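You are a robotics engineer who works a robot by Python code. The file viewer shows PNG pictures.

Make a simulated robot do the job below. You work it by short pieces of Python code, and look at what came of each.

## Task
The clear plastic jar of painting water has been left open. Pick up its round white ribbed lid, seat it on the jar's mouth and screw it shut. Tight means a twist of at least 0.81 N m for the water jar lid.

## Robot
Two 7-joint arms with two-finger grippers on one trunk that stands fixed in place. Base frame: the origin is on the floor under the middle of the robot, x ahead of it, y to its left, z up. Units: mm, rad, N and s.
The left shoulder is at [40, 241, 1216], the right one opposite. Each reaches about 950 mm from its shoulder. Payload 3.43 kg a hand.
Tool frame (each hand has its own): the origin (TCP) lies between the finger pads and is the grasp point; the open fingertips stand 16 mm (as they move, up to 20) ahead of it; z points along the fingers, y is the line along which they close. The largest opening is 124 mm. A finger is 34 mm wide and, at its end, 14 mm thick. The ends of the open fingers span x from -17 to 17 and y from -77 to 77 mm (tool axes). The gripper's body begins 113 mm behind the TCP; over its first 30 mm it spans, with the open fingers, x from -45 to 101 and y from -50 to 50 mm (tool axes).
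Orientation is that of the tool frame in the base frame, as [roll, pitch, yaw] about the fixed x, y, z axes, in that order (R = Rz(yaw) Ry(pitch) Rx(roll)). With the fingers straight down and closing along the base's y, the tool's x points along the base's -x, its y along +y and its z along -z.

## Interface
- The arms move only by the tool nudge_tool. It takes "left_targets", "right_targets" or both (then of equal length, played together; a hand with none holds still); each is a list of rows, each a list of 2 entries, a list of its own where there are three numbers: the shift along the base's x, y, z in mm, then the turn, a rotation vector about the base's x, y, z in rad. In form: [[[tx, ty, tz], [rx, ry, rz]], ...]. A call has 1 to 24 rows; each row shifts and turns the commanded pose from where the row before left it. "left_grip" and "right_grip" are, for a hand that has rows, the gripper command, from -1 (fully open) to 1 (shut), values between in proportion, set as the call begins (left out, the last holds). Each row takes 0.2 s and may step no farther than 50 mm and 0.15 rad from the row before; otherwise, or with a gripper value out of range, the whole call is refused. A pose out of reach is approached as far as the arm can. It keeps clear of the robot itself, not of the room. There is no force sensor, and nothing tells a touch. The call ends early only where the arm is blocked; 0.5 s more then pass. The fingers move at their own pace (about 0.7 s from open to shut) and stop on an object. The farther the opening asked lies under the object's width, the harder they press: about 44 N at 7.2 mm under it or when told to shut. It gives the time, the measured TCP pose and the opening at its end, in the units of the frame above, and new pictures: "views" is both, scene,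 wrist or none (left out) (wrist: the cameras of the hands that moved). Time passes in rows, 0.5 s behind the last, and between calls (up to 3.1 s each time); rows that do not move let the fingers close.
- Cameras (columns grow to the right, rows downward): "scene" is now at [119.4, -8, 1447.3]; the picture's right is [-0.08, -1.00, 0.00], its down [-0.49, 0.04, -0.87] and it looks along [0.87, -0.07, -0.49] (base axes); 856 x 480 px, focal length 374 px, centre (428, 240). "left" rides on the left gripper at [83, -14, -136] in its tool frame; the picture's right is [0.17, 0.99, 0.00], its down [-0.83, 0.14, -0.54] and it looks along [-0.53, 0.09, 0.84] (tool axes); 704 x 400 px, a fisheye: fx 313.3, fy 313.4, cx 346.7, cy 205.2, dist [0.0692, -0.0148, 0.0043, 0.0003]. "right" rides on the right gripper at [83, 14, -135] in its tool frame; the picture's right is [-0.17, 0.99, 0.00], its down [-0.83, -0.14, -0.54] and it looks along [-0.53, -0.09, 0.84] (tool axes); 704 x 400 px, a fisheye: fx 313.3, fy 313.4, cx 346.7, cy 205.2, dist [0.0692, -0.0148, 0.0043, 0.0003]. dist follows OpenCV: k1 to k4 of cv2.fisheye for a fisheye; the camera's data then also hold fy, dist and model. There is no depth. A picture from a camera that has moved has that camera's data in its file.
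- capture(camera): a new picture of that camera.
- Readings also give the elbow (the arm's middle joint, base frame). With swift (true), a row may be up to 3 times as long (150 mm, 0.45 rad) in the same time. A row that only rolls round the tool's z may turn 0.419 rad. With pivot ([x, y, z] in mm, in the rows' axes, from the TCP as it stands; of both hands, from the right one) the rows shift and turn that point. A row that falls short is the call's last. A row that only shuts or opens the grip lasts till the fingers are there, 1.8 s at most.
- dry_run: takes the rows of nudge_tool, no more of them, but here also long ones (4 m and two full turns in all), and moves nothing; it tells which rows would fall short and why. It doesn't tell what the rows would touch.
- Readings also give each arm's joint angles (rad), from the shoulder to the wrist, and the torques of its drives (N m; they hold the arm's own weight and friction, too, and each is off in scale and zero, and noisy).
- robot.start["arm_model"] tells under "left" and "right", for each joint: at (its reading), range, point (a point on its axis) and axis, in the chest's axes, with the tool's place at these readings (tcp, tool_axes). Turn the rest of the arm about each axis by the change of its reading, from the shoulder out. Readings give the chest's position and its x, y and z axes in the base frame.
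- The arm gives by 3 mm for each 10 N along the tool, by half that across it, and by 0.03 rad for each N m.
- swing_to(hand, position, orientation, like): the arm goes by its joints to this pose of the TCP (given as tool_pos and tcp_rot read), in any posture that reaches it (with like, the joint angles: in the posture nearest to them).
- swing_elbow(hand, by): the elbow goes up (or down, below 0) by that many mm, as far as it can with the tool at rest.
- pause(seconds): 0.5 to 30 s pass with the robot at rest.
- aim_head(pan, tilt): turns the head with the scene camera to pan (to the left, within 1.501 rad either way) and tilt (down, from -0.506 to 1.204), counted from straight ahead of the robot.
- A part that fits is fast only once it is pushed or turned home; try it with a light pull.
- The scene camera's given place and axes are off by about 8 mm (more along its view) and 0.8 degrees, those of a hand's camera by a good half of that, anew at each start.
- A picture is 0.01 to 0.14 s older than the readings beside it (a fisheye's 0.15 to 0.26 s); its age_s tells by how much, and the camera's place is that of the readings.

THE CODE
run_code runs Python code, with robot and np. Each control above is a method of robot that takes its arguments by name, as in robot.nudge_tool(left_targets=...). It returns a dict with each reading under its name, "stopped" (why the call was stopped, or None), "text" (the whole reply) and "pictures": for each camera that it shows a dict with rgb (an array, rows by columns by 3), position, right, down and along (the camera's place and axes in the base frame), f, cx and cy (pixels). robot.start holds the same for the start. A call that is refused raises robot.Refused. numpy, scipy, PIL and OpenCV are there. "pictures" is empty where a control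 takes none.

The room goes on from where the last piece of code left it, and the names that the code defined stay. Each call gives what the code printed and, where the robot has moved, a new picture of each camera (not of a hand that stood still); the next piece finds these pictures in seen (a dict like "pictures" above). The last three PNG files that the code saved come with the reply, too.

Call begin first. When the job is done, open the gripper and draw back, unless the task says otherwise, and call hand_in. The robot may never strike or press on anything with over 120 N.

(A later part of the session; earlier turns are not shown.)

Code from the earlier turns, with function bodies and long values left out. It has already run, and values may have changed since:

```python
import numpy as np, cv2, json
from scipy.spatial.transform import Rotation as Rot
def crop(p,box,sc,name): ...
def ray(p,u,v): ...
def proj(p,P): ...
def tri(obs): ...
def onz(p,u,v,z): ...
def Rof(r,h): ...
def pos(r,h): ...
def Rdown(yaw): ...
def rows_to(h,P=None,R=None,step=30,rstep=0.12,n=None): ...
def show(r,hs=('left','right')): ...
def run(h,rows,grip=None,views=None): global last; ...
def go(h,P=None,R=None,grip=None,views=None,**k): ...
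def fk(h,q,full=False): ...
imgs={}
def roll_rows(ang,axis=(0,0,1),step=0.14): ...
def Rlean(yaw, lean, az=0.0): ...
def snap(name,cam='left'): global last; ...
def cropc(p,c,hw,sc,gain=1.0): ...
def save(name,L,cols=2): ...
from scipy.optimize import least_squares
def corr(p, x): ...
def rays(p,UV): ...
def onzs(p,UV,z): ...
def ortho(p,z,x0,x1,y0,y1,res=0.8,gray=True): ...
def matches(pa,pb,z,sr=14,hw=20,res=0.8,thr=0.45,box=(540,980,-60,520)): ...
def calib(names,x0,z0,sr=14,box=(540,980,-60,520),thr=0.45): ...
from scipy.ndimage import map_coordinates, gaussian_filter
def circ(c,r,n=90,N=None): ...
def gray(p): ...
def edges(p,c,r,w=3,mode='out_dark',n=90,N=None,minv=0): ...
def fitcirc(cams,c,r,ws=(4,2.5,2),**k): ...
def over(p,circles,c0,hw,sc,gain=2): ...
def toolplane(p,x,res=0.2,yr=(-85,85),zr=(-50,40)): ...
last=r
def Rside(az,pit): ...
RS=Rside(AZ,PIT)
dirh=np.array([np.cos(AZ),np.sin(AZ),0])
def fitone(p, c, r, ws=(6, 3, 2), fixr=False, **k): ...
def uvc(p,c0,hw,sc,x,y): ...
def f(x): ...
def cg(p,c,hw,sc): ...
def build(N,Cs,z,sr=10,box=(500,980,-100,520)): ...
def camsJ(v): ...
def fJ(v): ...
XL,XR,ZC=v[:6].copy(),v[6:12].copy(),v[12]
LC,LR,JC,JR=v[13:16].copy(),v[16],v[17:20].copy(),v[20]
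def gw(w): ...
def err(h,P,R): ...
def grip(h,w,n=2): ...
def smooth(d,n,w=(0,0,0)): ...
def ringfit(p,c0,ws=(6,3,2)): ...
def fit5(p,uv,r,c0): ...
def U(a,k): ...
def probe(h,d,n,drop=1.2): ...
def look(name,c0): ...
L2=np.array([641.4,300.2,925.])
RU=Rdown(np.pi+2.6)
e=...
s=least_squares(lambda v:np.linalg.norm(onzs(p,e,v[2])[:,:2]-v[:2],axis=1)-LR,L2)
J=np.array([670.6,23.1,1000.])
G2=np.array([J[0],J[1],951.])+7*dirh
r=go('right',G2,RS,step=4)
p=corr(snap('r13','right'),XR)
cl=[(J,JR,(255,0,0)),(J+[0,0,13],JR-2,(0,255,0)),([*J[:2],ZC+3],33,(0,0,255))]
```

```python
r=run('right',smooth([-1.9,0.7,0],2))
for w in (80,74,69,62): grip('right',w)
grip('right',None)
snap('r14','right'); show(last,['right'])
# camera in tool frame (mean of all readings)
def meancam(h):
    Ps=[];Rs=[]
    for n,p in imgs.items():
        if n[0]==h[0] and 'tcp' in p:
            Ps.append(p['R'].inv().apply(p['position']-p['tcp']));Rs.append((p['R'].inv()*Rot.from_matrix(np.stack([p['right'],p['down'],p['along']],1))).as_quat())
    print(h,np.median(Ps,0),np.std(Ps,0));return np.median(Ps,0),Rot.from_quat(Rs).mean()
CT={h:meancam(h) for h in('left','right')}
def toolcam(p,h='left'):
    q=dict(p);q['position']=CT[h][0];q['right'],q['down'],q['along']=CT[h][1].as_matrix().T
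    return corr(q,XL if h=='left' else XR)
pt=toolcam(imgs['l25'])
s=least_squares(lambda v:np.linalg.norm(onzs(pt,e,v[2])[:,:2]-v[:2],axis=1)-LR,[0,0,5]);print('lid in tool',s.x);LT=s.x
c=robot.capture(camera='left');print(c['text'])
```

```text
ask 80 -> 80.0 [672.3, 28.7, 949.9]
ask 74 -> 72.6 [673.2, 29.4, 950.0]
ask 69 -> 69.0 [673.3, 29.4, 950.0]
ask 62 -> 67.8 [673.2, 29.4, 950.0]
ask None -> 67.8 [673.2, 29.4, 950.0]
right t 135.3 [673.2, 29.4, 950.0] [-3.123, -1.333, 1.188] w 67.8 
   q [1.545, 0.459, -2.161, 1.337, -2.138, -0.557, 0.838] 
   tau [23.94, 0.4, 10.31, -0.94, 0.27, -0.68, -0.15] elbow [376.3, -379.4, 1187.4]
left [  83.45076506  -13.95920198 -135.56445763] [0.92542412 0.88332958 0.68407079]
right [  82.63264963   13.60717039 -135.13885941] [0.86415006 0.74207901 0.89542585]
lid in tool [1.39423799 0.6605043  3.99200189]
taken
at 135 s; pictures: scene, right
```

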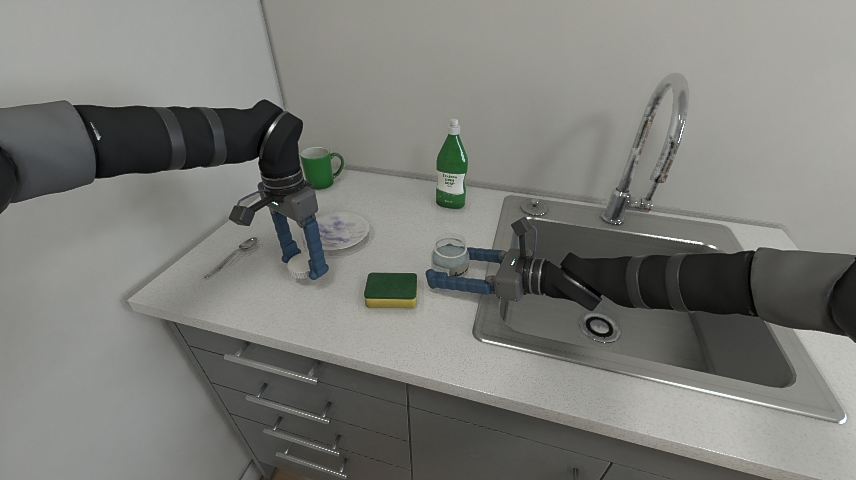

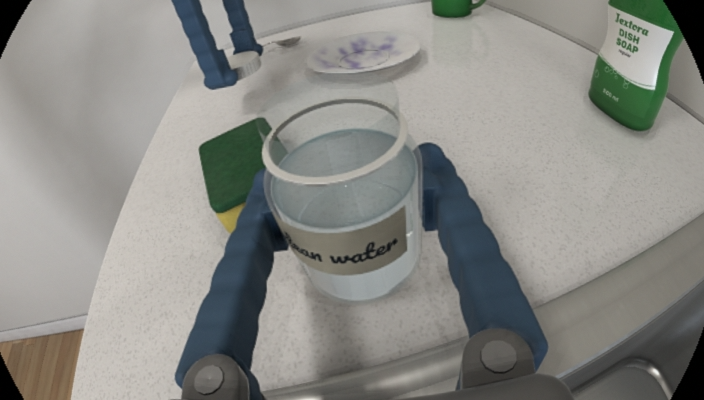

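```python
RU=Rdown(np.pi+2.2)
H=np.array([J[0],J[1],1080.])
rows=[[[0,0,115],[0,0,0]],[(H-pos(last,'left')-[0,0,115]).tolist(),(RU*Rof(last,'left').inv()).as_rotvec().tolist()],[[0,0,-58],[0,0,0]],[[0,0,0],[0,0,-2.7]],[[0,0,0],[0,0,-2.7]]]
t=robot.dry_run(left_targets=rows)['text'];print(t)
r=run('left',smooth([0,0,115],8))
r=run('left',smooth((H+[0,70,0]-pos(last,'left')),14,(RU*Rof(last,'left').inv()).as_rotvec())); snap('l27')
r=go('left',H,RU,step=12); show(r,['left']); snap('l28'); snap('r15','right')
save('a.png',[imgs['l27']['rgb'],imgs['r15']['rgb']],1)
```

```text
every row is in reach
left t 143.0 [671.0, 22.0, 1081.3] [-3.141, 0.004, 2.192] w 61.2 
   q [1.902, -0.026, -2.033, 0.717, -1.59, 1.854, 2.258] 
   tau [24.32, 1.24, 5.82, -5.55, 0.15, 0.0, 0.19] elbow [388.5, 204.5, 1322.6]
at 144 s; pictures: scene, left, a.png
```

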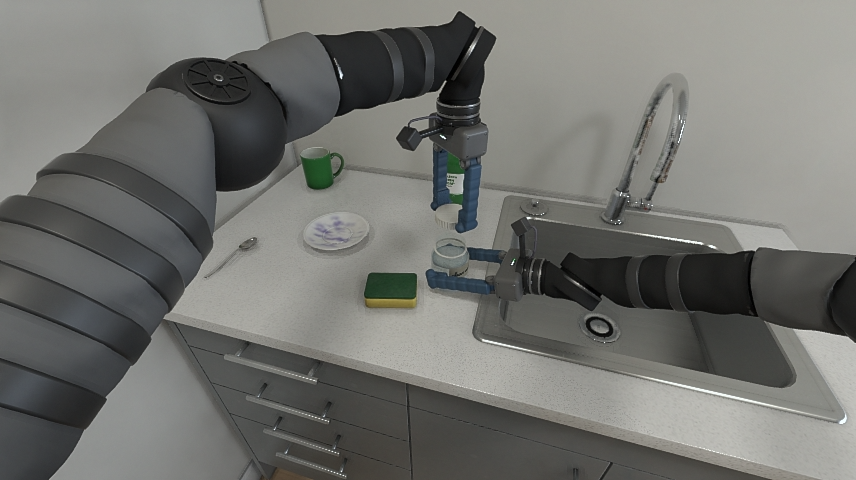

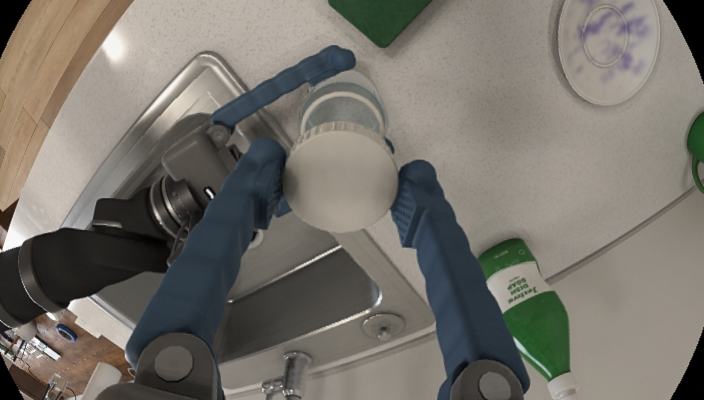

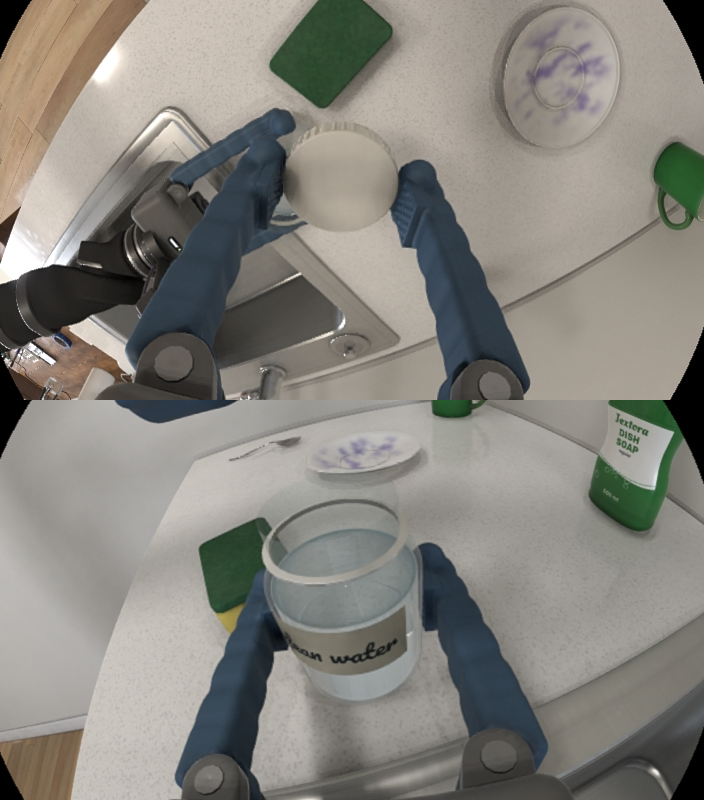

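```python
def arcfit(name,zring=999.5,c0=None,amax=62,draw=True):
    p=imgs[name];pt=toolcam(p);zt=p['tcp'][2]-zring
    c=np.array([0,0,zt]) if c0 is None else np.array([*c0,zt]);G=gray(p)
    for w in (4,2.5,2):
        out=[];ss=np.arange(-w,w+.01,.1)
        for a in np.radians(np.arange(-amax,amax+1,4)):
            D=np.array([np.cos(a),np.sin(a),0]);uv=proj(pt,c+(JR+ss[:,None])*D)
            g=map_coordinates(G,[uv[:,1],uv[:,0]],order=1);g=gaussian_filter(g,4);k=(g-np.linspace(g[0],g[-1],len(g))).argmax();out.append(uv[k])
        out=np.array(out)
        s=least_squares(lambda v:np.linalg.norm(onzs(pt,out,zt)[:,:2]-v,axis=1)-JR,c[:2],loss='soft_l1',f_scale=.3);c[:2]=s.x
    d=p['R'].apply([*(c[:2]-LT[:2]),0])
    print(name,'ring in tool',c.round(1),'res',np.median(np.abs(s.fun)).round(2),'jar-lid in base',d.round(1),'jar base',(p['R'].apply(c)+p['tcp']).round(1))
    return over(pt,[(c,JR,(255,0,0)),(LT,LR,(0,255,0))],np.array([10,0,25.]),90,4,1.5),d
A=[arcfit('l28')[0]]
r=run('left',smooth([0,0,-20],5)); snap('l29'); A.append(arcfit('l29',amax=52)[0])
r=run('left',roll_rows(-1.0,step=0.2)); snap('l30'); A.append(arcfit('l30',amax=52)[0]); snap('r16','right')
r=run('left',roll_rows(-1.57,step=0.2)); snap('l31'); A.append(arcfit('l31',amax=52)[0])
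save('a.png',A);save('b.png',[imgs['r16']['rgb']],1); show(last,['left'])
```

```text
l28 ring in tool [ 3.2  0.6 81.8] res 0.03 jar-lid in base [-1.1  1.4 -0. ] jar base [670.   24.1 999.5]
l29 ring in tool [ 2.8  0.6 61.3] res 0.05 jar-lid in base [-0.8  1.1 -0. ] jar base [670.2  24.4 999.5]
l30 ring in tool [ 0.9 -2.8 60.1] res 0.31 jar-lid in base [-3.4  0.8  0. ] jar base [668.1  22.5 999.5]
l31 ring in tool [ 0.8 -2.3 59.6] res 0.26 jar-lid in base [0.5 2.9 0. ] jar base [671.7  22.2 999.5]
left t 151.1 [670.2, 20.3, 1059.1] [-3.14, 0.002, -0.375] w 61.2 
   q [1.876, -0.021, -2.035, 0.74, -1.592, 1.817, -0.278] 
   tau [24.93, 1.31, 5.85, -5.4, 0.13, -0.01, 0.18] elbow [394.0, 206.2, 1312.8]
at 151 s; pictures: scene, left, a.png, b.png
```

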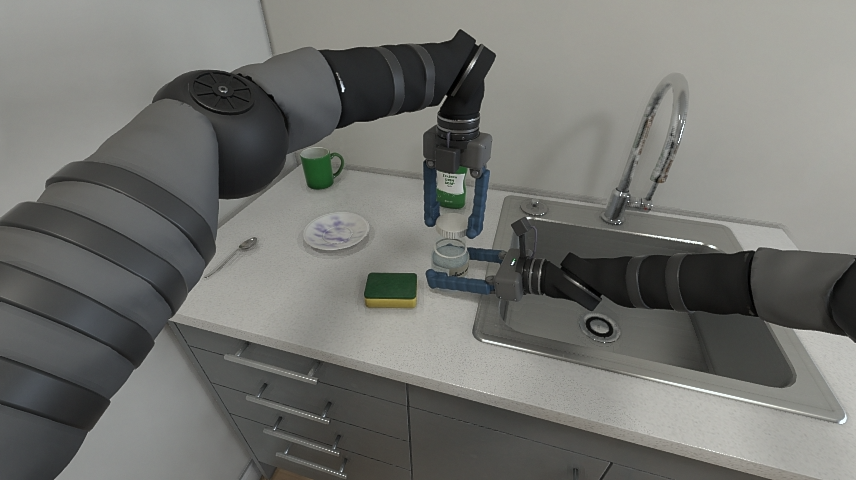

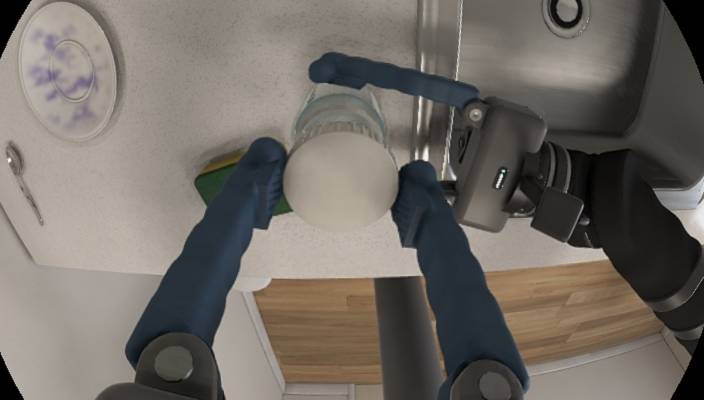

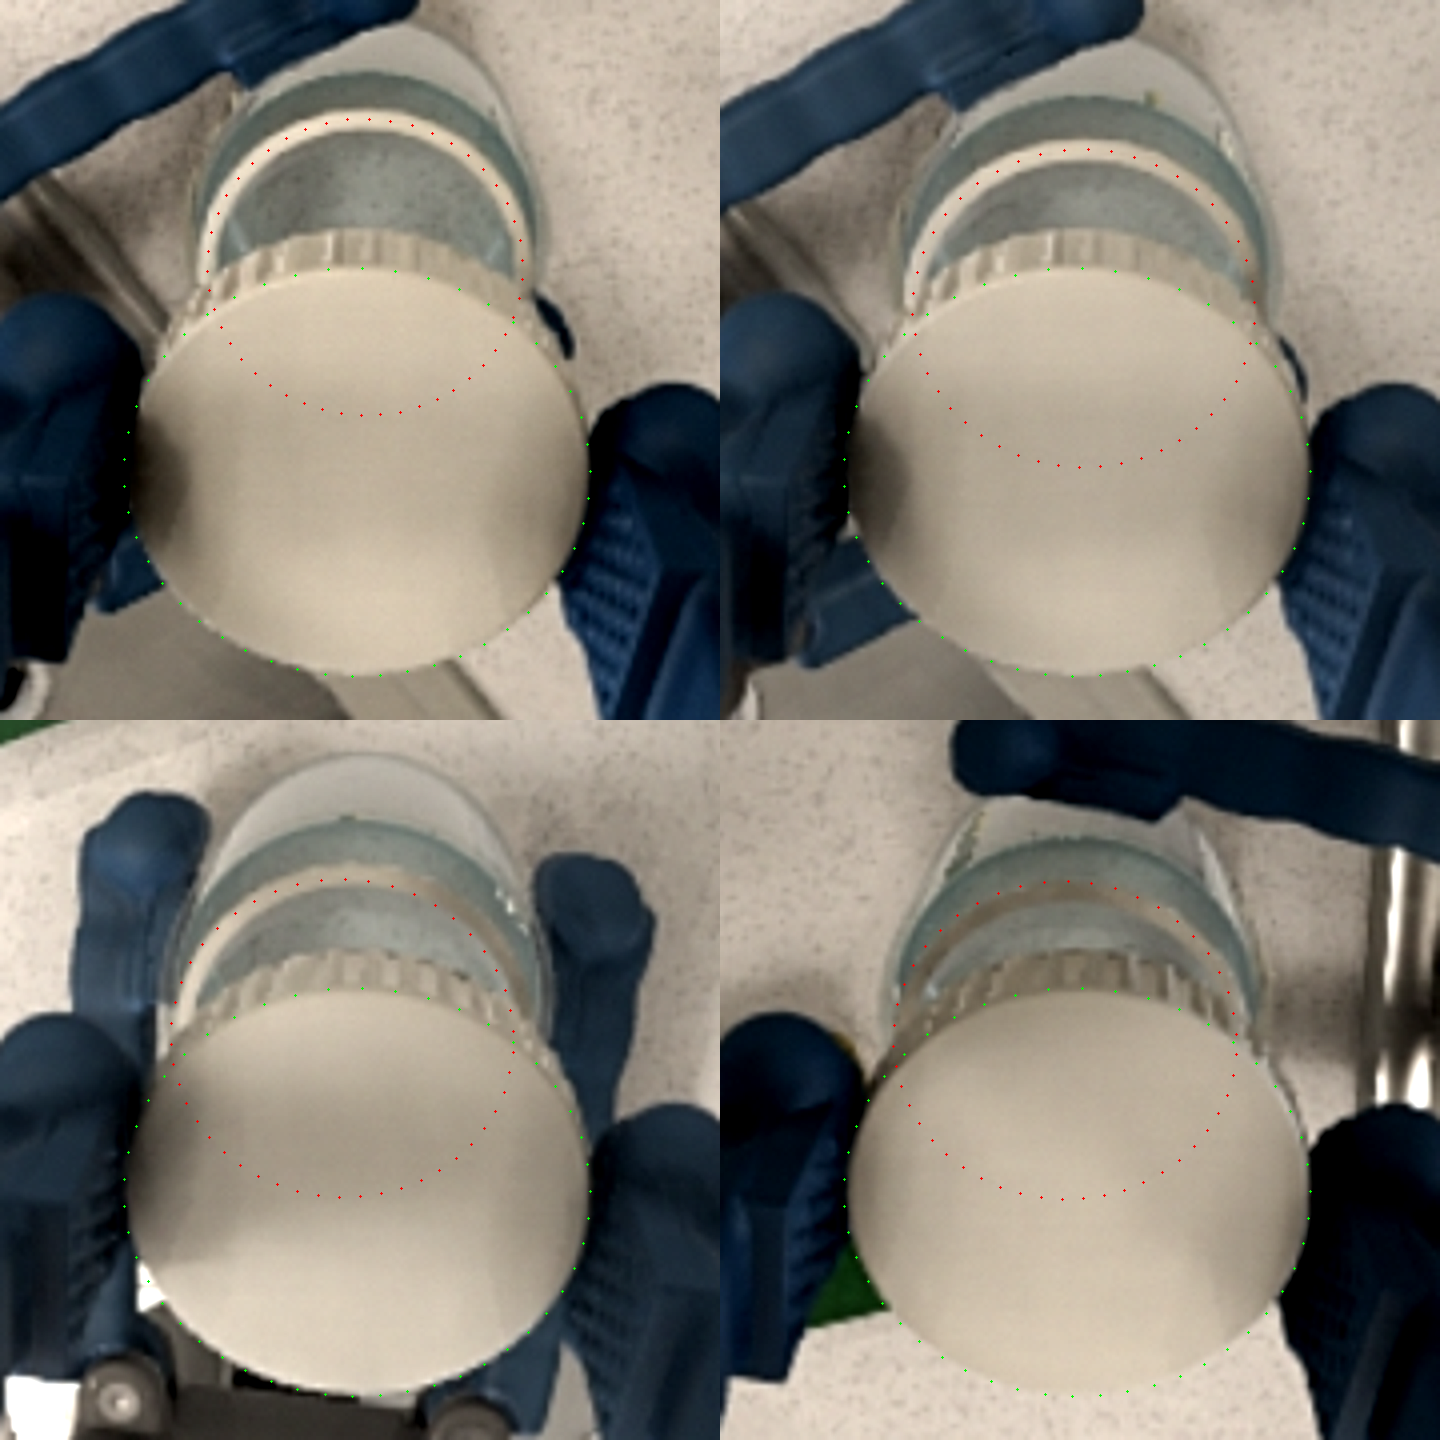

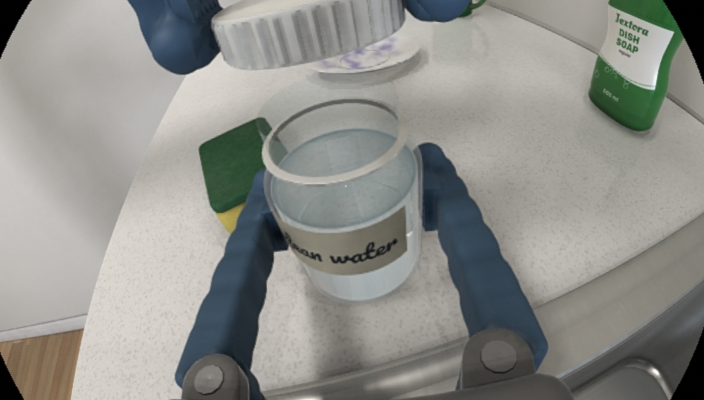

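```python
r=run('left',roll_rows(1.57,step=0.2))
r=run('left',smooth([-2.0,1.3,1038.5-1059.6],6)); show(r,['left'])
snap('l32');snap('r17','right')
def both(l,rn,extra=[]):
    p=corr(imgs[rn],XR);lc=imgs[l]['R'].apply(LT)+imgs[l]['tcp']
    cl=[(J,JR,(255,0,0)),(J+[0,0,13],27.5,(0,255,0)),(lc,LR,(0,0,255)),(lc-[0,0,15.5],LR,(0,0,255))]
    a=over(p,cl,J+[0,0,15],110,4,1.5)
    b=cropc(imgs[l],(340,165),110,4,1.5);save('a.png',[a,b])
both('l32','r17')
```

```text
left t 154.8 [668.5, 23.2, 1040.2] [-3.141, 0.001, 1.194] w 61.2 
   q [1.85, 0.005, -2.018, 0.792, -1.607, 1.772, 1.34] 
   tau [24.51, 1.51, 6.23, -4.82, 0.09, -0.04, 0.17] elbow [396.5, 215.3, 1303.7]
at 156 s; pictures: scene, left, a.png
```

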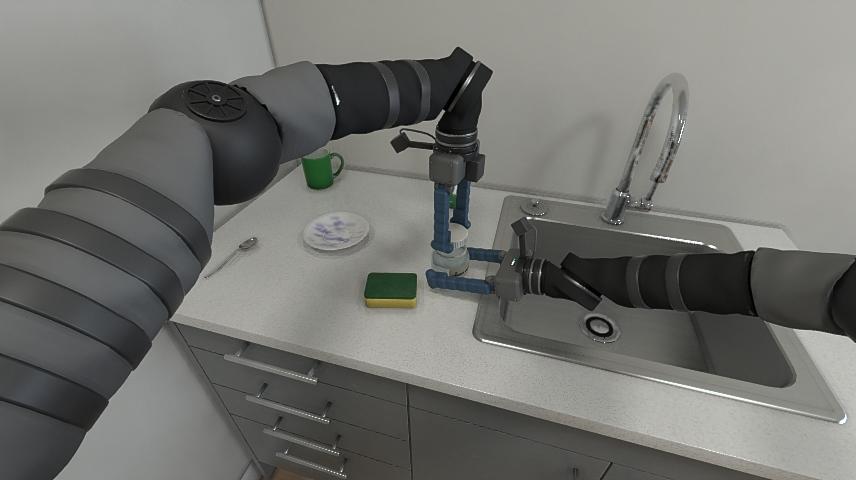

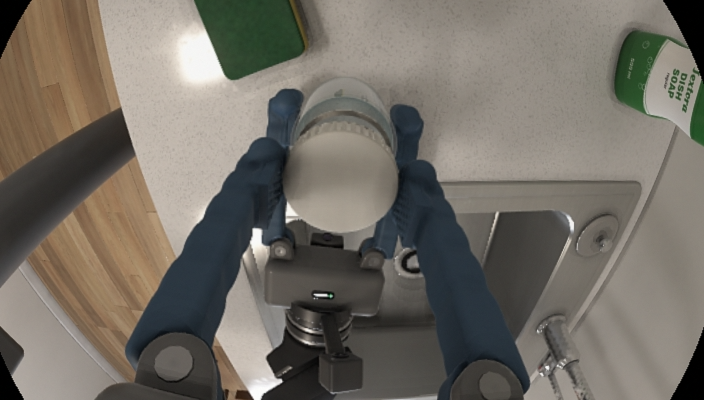

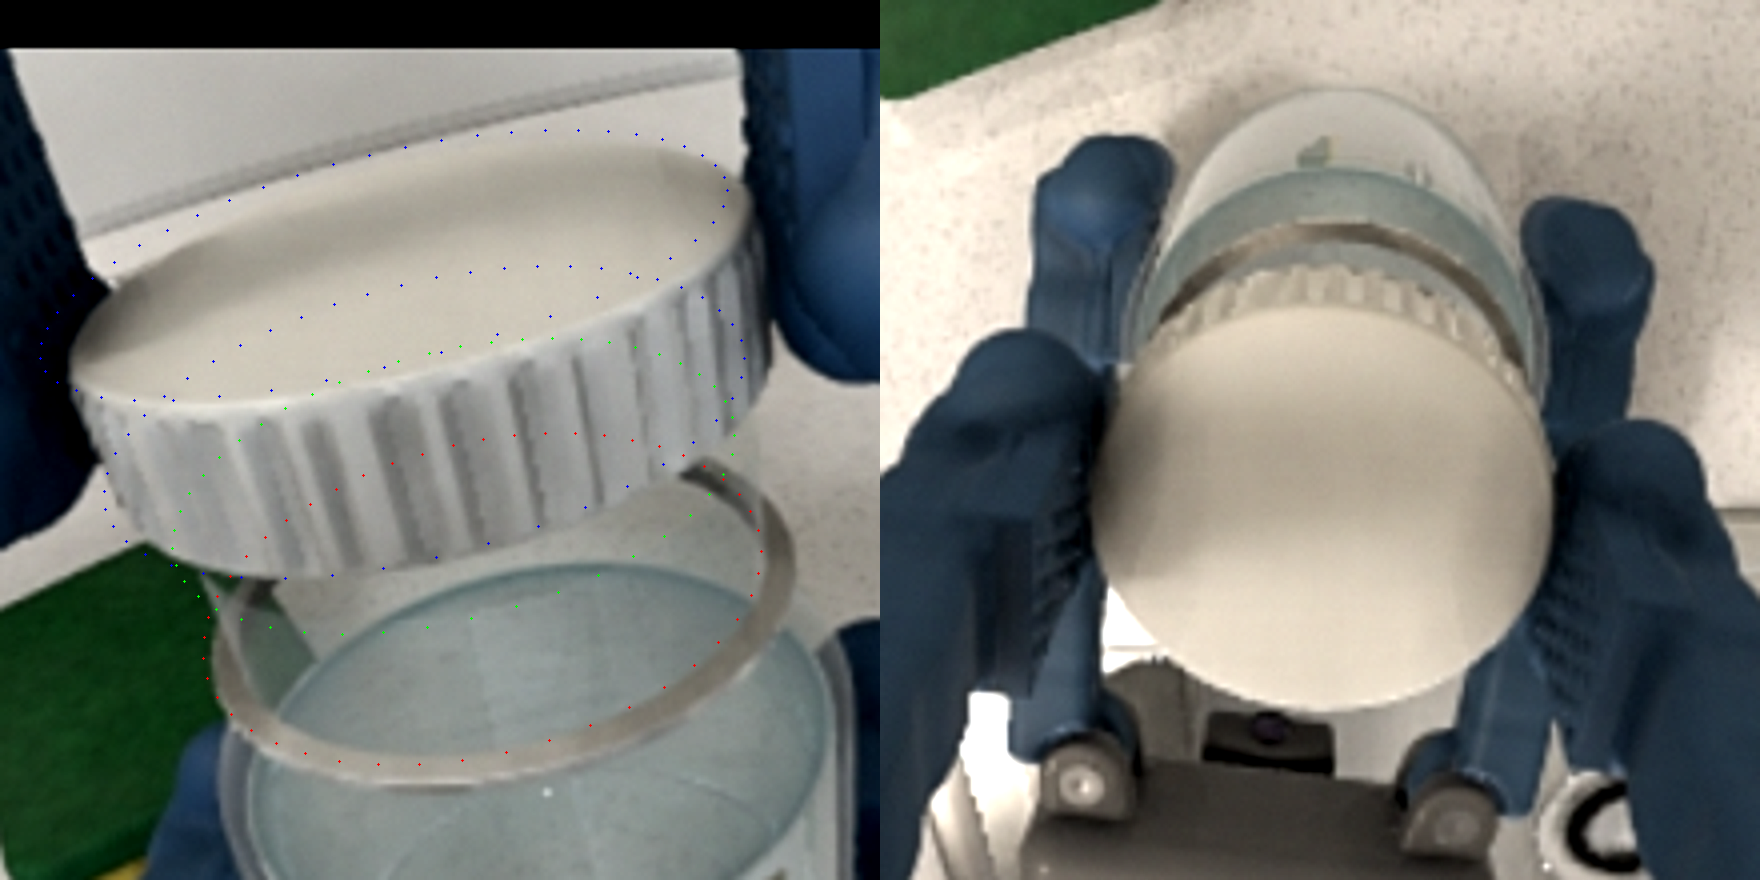

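```python
LTc=np.array([1.4,0.4,0.])
def turn(ang,dz=0,step=0.14,n=None):
    # turn left hand about the vertical through the lid centre (ang<0: clockwise)
    if n is None: n=int(np.ceil(abs(ang)/step))
    o=Rof(last,'left').apply(LTc);o[2]=0;rows=[]
    for i in range(n):
        o2=Rot.from_rotvec([0,0,ang/n]).apply(o);rows.append([((o-o2)+[0,0,dz/n]).tolist(),[0,0,ang/n]]);o=o2
    return run('left',rows)
r=turn(1.5); show(r,['left'])
snap('l33');snap('r18','right');A=arcfit('l33',amax=40)[0];save('b.png',[A],1)
both('l33','r18')
```

```text
left t 158.5 [670.6, 23.1, 1040.0] [3.14, 0.002, 2.696] w 61.2 
   q [1.855, -0.007, -2.049, 0.775, -1.573, 1.759, 2.831] 
   tau [24.94, 0.9, 5.87, -5.46, 0.1, 0.12, 0.08] elbow [394.1, 209.0, 1306.0]
l33 ring in tool [ 2.5  0.1 40.3] res 0.09 jar-lid in base [-1.3 -0.  -0. ] jar base [668.8  24.5 999.5]
at 160 s; pictures: scene, left, b.png, a.png
```

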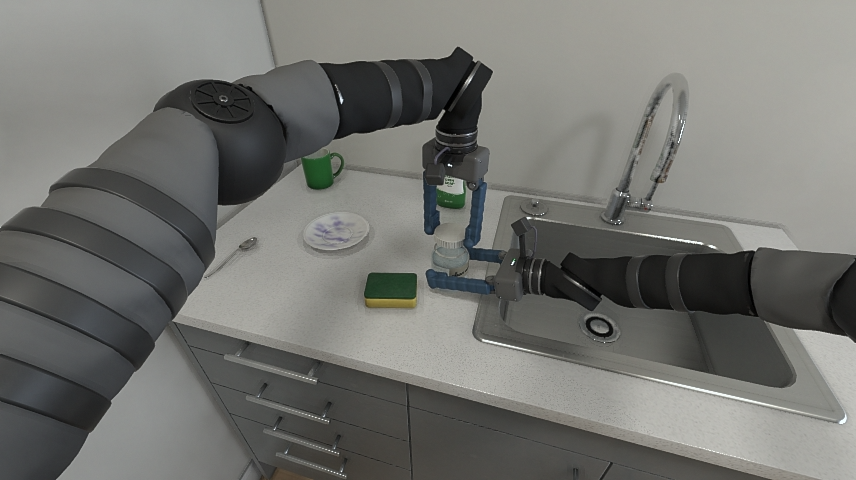

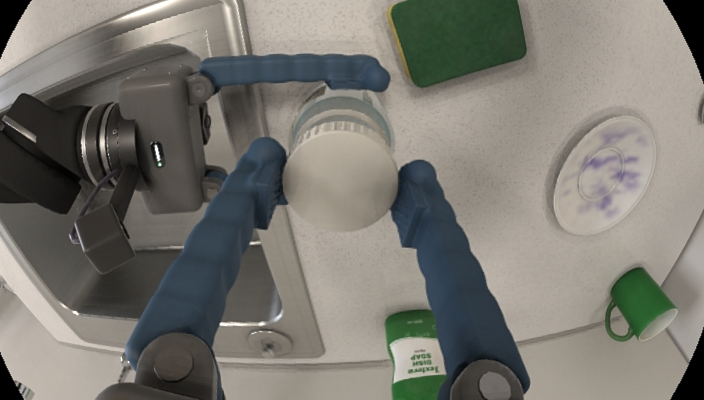

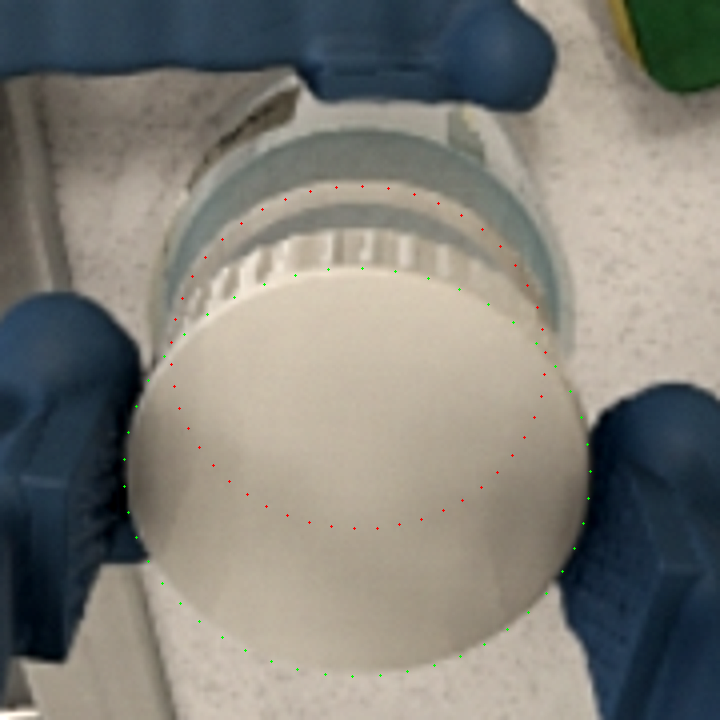

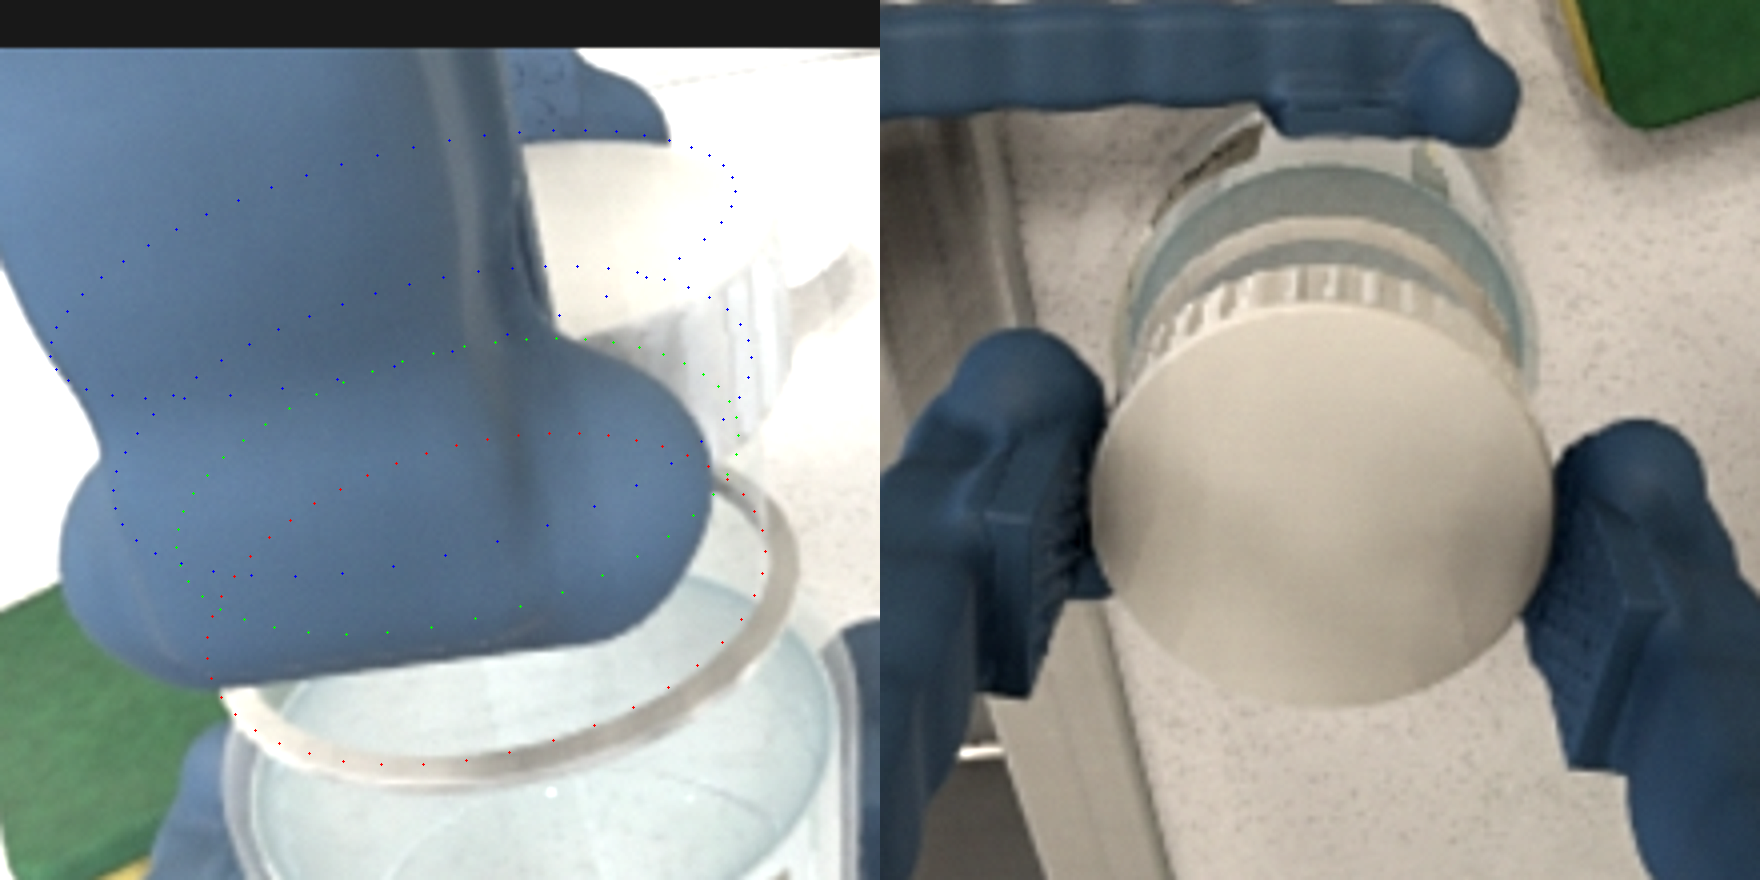

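```python
r=run('left',[[[-0.9,0.1,-3],[0,0,0]]]); show(r)
probe('left',1.5,12,drop=2.0)
snap('l34');snap('r19','right');both('l34','r19'); show(last)
```

```text
left t 160.1 [669.5, 21.7, 1036.4] [3.139, 0.0, 2.694] w 61.2 
   q [1.852, -0.003, -2.047, 0.784, -1.574, 1.752, 2.84] 
   tau [24.44, 1.63, 6.31, -5.08, 0.2, -0.04, 0.2] elbow [395.0, 211.0, 1303.4]
right t 160.1 [673.2, 29.4, 950.0] [-3.124, -1.334, 1.186] w 67.8 
   q [1.545, 0.459, -2.161, 1.337, -2.138, -0.557, 0.838] 
   tau [23.77, 0.61, 10.16, -2.33, 0.33, -0.7, -0.14] elbow [376.3, -379.4, 1187.4]
1034.9 [669.4, 21.1, 1033.2] lag -1.7 [24.7, 1.93, 6.24, -5.08, 0.18, -0.05, 0.19] 61.2
1033.4 [669.2, 22.5, 1033.8] lag 0.4 [24.16, 1.61, 6.08, -4.53, 0.13, -0.06, 0.14] 61.2
1031.9 [670.2, 22.8, 1030.7] lag -1.2 [24.52, 0.74, 6.16, -5.43, 0.28, 0.11, 0.17] 61.2
1030.4 [669.8, 22.2, 1029.8] lag -0.6 [24.4, 1.61, 6.31, -4.92, 0.2, 0.01, 0.18] 61.2
1028.9 [670.8, 22.1, 1027.2] lag -1.7 [24.68, 1.69, 6.21, -4.94, 0.17, -0.04, 0.18] 61.2
1027.4 [670.4, 22.1, 1027.6] lag 0.2 [24.42, 0.6, 6.43, -4.7, 0.31, 0.17, 0.2] 61.2
1025.9 [670.6, 21.5, 1025.3] lag -0.6 [24.38, 1.27, 6.58, -3.98, 0.54, 0.48, 0.19] 61.2
1024.4 [670.2, 22.4, 1024.9] lag 0.5 [23.35, 0.43, 5.87, -4.06, 0.52, 0.5, 0.17] 61.2
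1022.9 [670.4, 22.4, 1024.8] lag 1.9 [21.4, 0.12, 5.17, -4.1, 0.45, 0.43, 0.14] 61.2
left t 165.9 [670.4, 22.4, 1024.8] [3.14, 0.002, 2.694] w 61.2 
   q [1.836, 0.0, -2.046, 0.791, -1.578, 1.73, 2.852] 
   tau [21.09, 1.04, 5.19, -3.25, 0.4, 0.27, 0.17] elbow [397.3, 213.2, 1301.6]
right t 165.9 [672.8, 29.5, 950.0] [-3.125, -1.333, 1.189] w 67.8 
   q [1.545, 0.459, -2.159, 1.337, -2.138, -0.555, 0.836] 
   tau [25.43, 0.76, 10.31, -3.22, 0.51, -0.61, 0.05] elbow [377.3, -380.9, 1190.8]
at 166 s; pictures: scene, left, a.png
```

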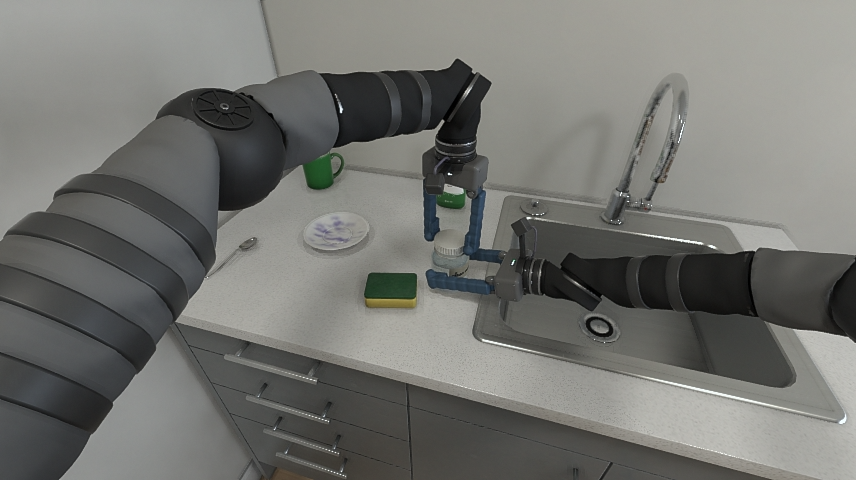

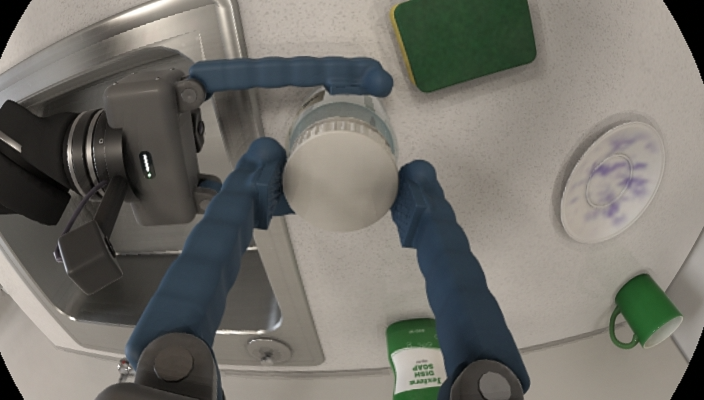

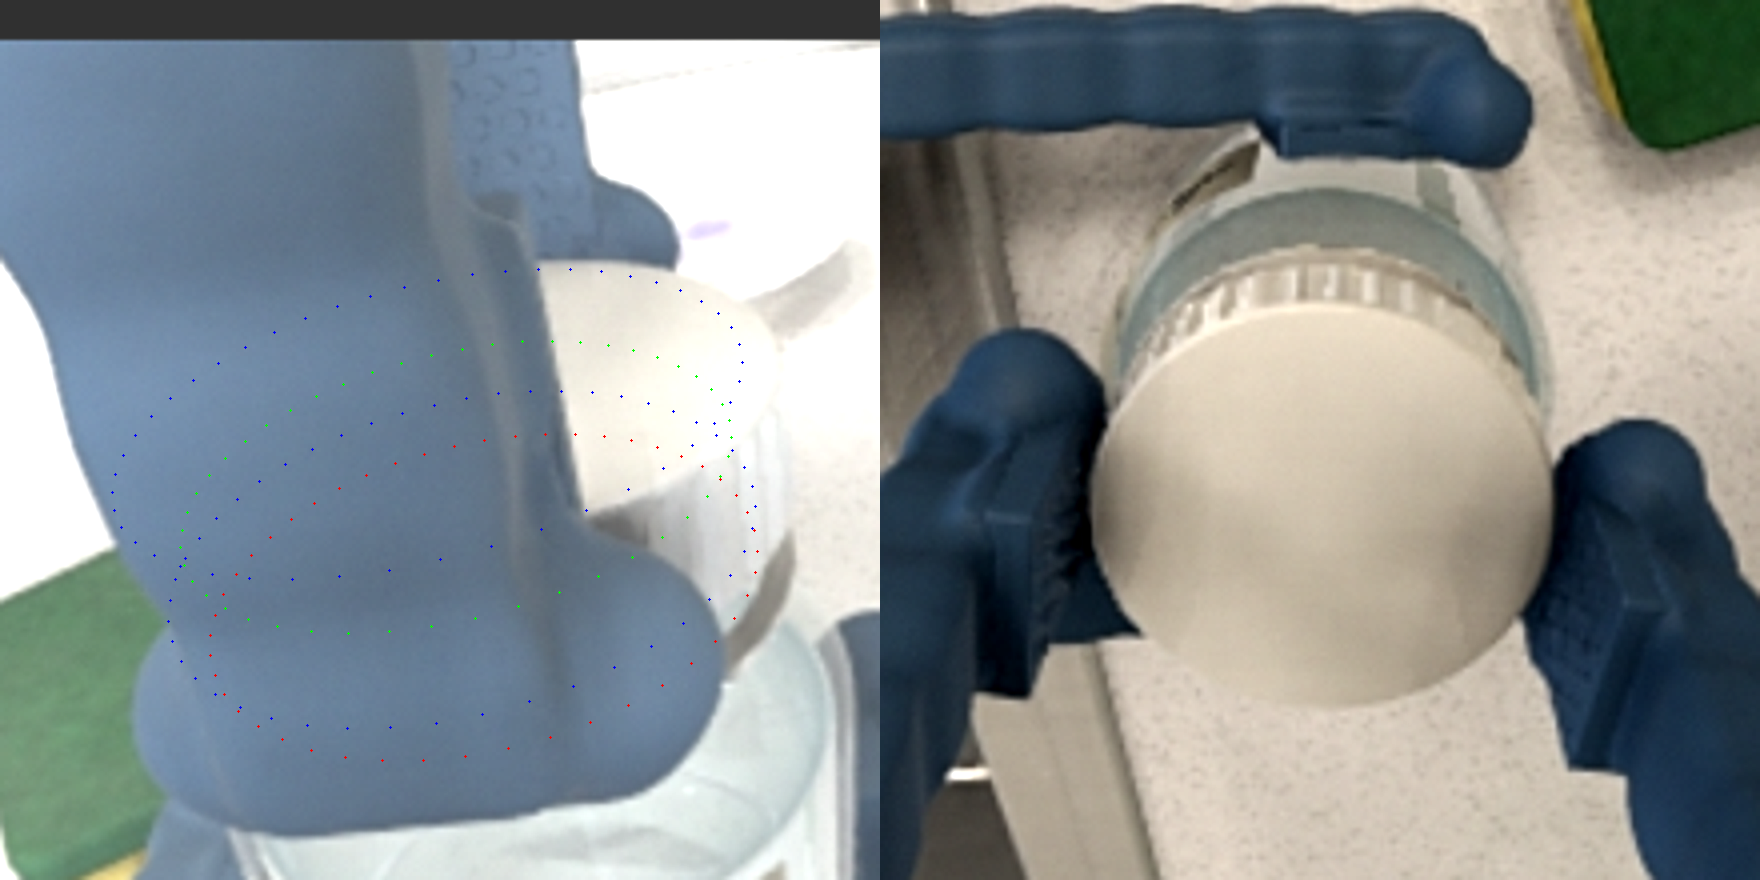

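```python
yawc=2.694+0.0   # commanded yaw
LOG=[]
def wrap(a): return (a+np.pi)%(2*np.pi)-np.pi
def screw(ang,n,dzr=0.45,tmax=0.55,step=0.1):
    global yawc
    for i in range(n):
        r=turn(-ang,dz=-dzr*ang,step=step);yawc-=ang
        lag=wrap(r['left_tcp_rot'][2]-yawc);t=r['left_joint torques']
        LOG.append((yawc,lag,t[6],r['left_tool_pos'][2]))
        print('cmd %.2f lag %.3f'%(yawc,lag),r['left_tool_pos'],'w',r['left_grip_width'],'q7',r['left_joint angles'][6],'tau',t,'| R',r['right_tool_pos'],r['right_grip_width'],r['right_joint torques'][4:])
        if abs(t[6])>tmax or r['stopped'] or abs(lag)>0.05: break
screw(0.3,5)
snap('l35');snap('r20','right');both('l35','r20')
```

```text
cmd 2.39 lag 0.004 [670.3, 21.9, 1024.6] w 61.2 q7 2.562 tau [21.89, 0.81, 5.87, -4.21, 0.52, 0.25, 0.03] | R [672.9, 29.4, 950.0] 67.8 [0.44, -0.51, -0.07]
cmd 2.09 lag 0.002 [670.5, 22.5, 1024.1] w 61.2 q7 2.258 tau [22.19, 0.09, 5.42, -4.17, 0.28, 0.22, 0.06] | R [672.9, 29.4, 950.0] 67.8 [0.43, -0.54, -0.06]
cmd 1.79 lag 0.002 [670.0, 22.3, 1024.0] w 61.2 q7 1.965 tau [22.37, 0.63, 5.62, -3.1, 0.63, 0.62, 0.05] | R [672.9, 29.4, 950.0] 67.8 [0.55, -0.38, 0.01]
cmd 1.49 lag 0.005 [668.1, 22.0, 1023.6] w 61.2 q7 1.663 tau [22.44, 0.39, 5.44, -3.81, 0.34, 0.25, 0.01] | R [672.9, 29.4, 950.0] 67.8 [0.53, -0.51, -0.21]
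cmd 1.19 lag 0.005 [667.7, 22.2, 1023.4] w 61.2 q7 1.361 tau [22.11, 1.18, 5.02, -4.34, 0.09, 0.34, 0.04] | R [672.9, 29.4, 950.0] 67.8 [0.41, -0.41, -0.01]
at 173 s; pictures: scene, left, a.png
```

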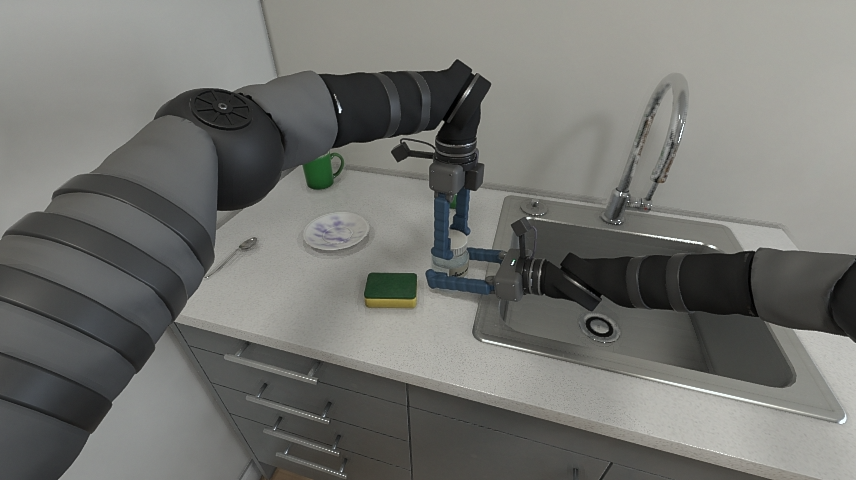

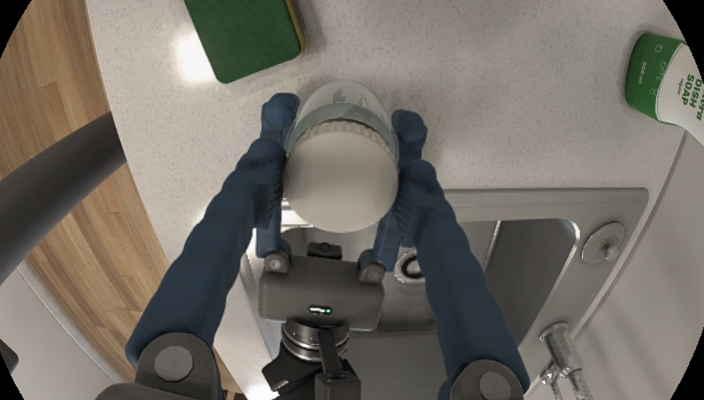

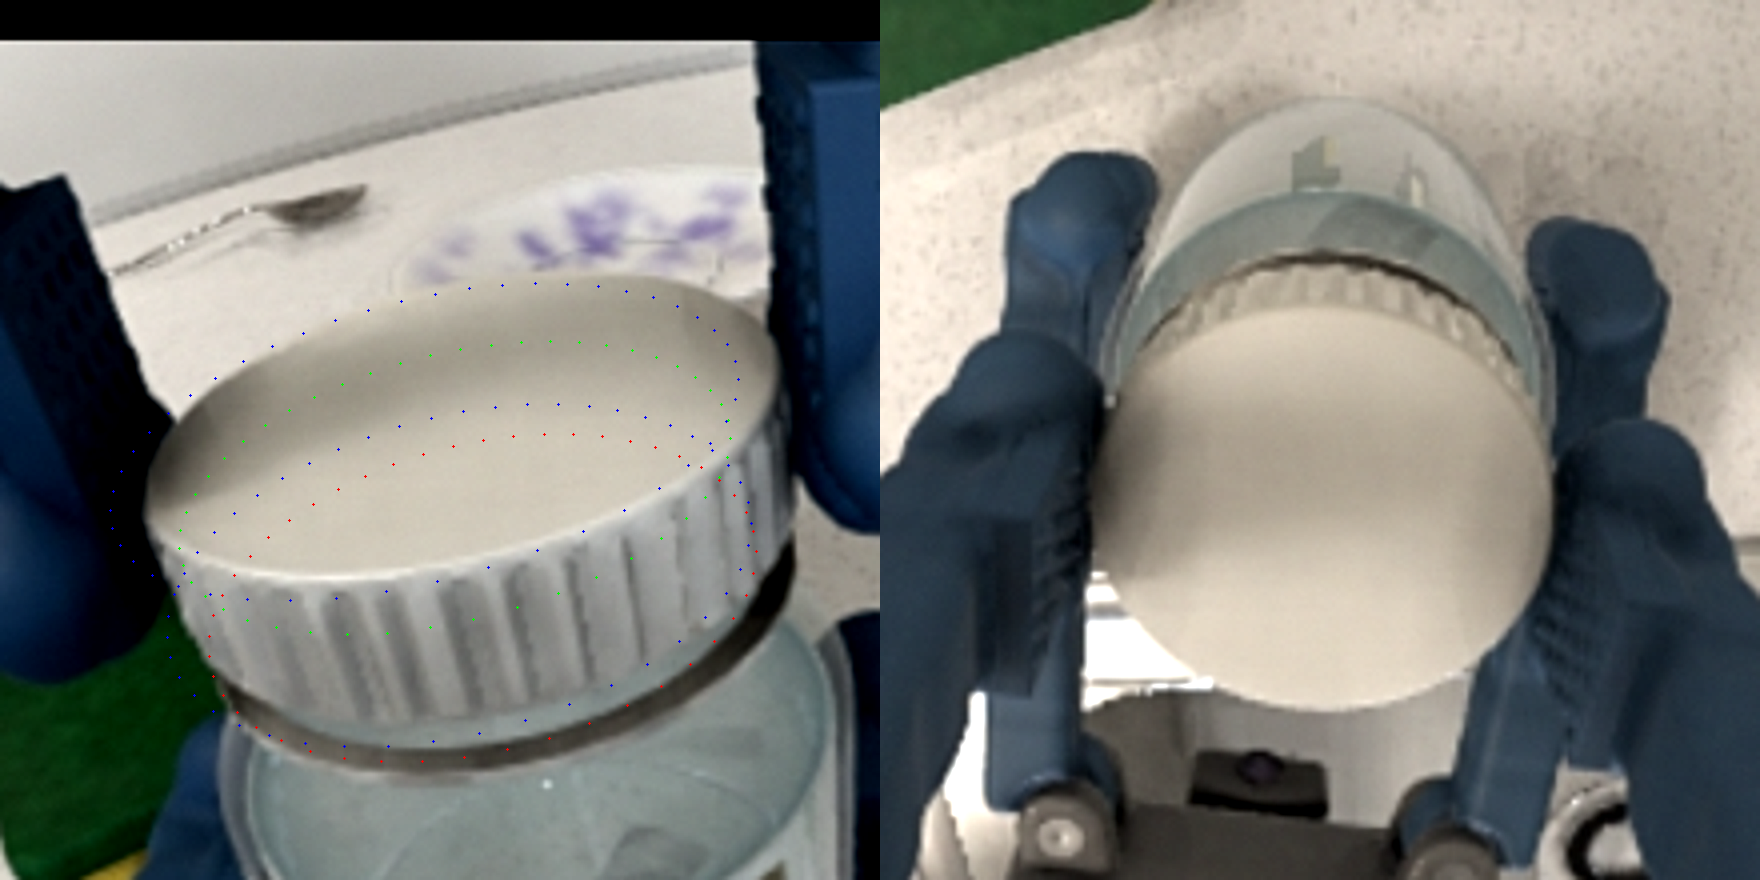

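```python
screw(0.25,13,dzr=0.6,tmax=0.3)
snap('l36');snap('r21','right');both('l36','r21')
```

```text
cmd 0.94 lag 0.005 [668.7, 22.2, 1023.3] w 61.2 q7 1.117 tau [22.15, 0.13, 5.26, -4.17, 0.38, 0.31, 0.04] | R [672.9, 29.4, 950.1] 67.8 [0.36, -0.69, -0.24]
cmd 0.69 lag 0.009 [668.3, 22.7, 1023.2] w 61.2 q7 0.878 tau [22.16, 1.72, 5.15, -3.8, 0.22, 0.37, 0.05] | R [672.8, 29.5, 950.1] 67.8 [0.31, -0.76, -0.1]
cmd 0.44 lag 0.000 [669.0, 22.4, 1024.4] w 61.2 q7 0.621 tau [22.89, 0.44, 5.27, -4.47, 0.18, 0.31, 0.03] | R [672.8, 29.5, 950.1] 67.8 [0.3, -0.81, -0.09]
cmd 0.19 lag 0.001 [669.0, 22.6, 1024.2] w 61.2 q7 0.374 tau [22.01, 0.85, 5.52, -3.47, 0.37, 0.18, 0.05] | R [672.8, 29.4, 950.1] 67.8 [0.38, -0.7, -0.17]
cmd -0.06 lag 0.003 [669.1, 22.8, 1024.0] w 61.2 q7 0.117 tau [23.53, 0.95, 5.94, -4.12, 0.35, 0.06, 0.03] | R [672.9, 29.4, 950.0] 67.8 [0.2, -0.81, -0.18]
cmd -0.31 lag 0.004 [667.9, 23.9, 1022.8] w 61.2 q7 -0.127 tau [22.93, 0.29, 5.57, -4.58, 0.26, 0.28, 0.06] | R [672.8, 29.4, 950.0] 67.8 [0.29, -0.81, -0.15]
cmd -0.56 lag 0.004 [668.2, 24.1, 1022.6] w 61.2 q7 -0.38 tau [22.99, 0.63, 5.61, -4.59, 0.33, 0.18, 0.07] | R [672.9, 29.4, 950.0] 67.8 [0.15, -0.69, -0.27]
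cmd -0.81 lag 0.001 [667.6, 23.9, 1022.4] w 61.2 q7 -0.637 tau [23.37, 0.83, 5.52, -5.45, 0.02, -0.45, 0.09] | R [672.9, 29.4, 950.0] 67.8 [0.11, -1.05, -0.18]
cmd -1.06 lag 0.008 [668.0, 24.1, 1022.3] w 61.2 q7 -0.881 tau [25.43, 1.6, 6.44, -5.09, -0.03, -0.4, 0.11] | R [673.1, 29.4, 950.0] 67.8 [0.14, -0.94, -0.27]
cmd -1.31 lag 0.003 [669.1, 25.2, 1021.9] w 61.2 q7 -1.127 tau [24.86, 2.29, 5.69, -5.34, 0.0, 0.25, 0.04] | R [673.0, 29.6, 950.1] 67.8 [0.35, -0.51, -0.19]
cmd -1.56 lag 0.008 [670.9, 24.7, 1022.4] w 61.2 q7 -1.382 tau [25.78, 1.4, 5.97, -4.86, -0.13, -0.3, -0.07] | R [673.5, 29.6, 950.0] 67.8 [0.22, -0.84, -0.25]
cmd -1.81 lag 0.027 [670.8, 25.1, 1022.2] w 61.2 q7 -1.613 tau [25.11, 0.59, 5.9, -4.82, -0.11, -0.36, -0.8] | R [672.6, 28.6, 950.3] 67.8 [-0.35, -0.92, -0.23]
at 188 s; pictures: scene, left, a.png
```

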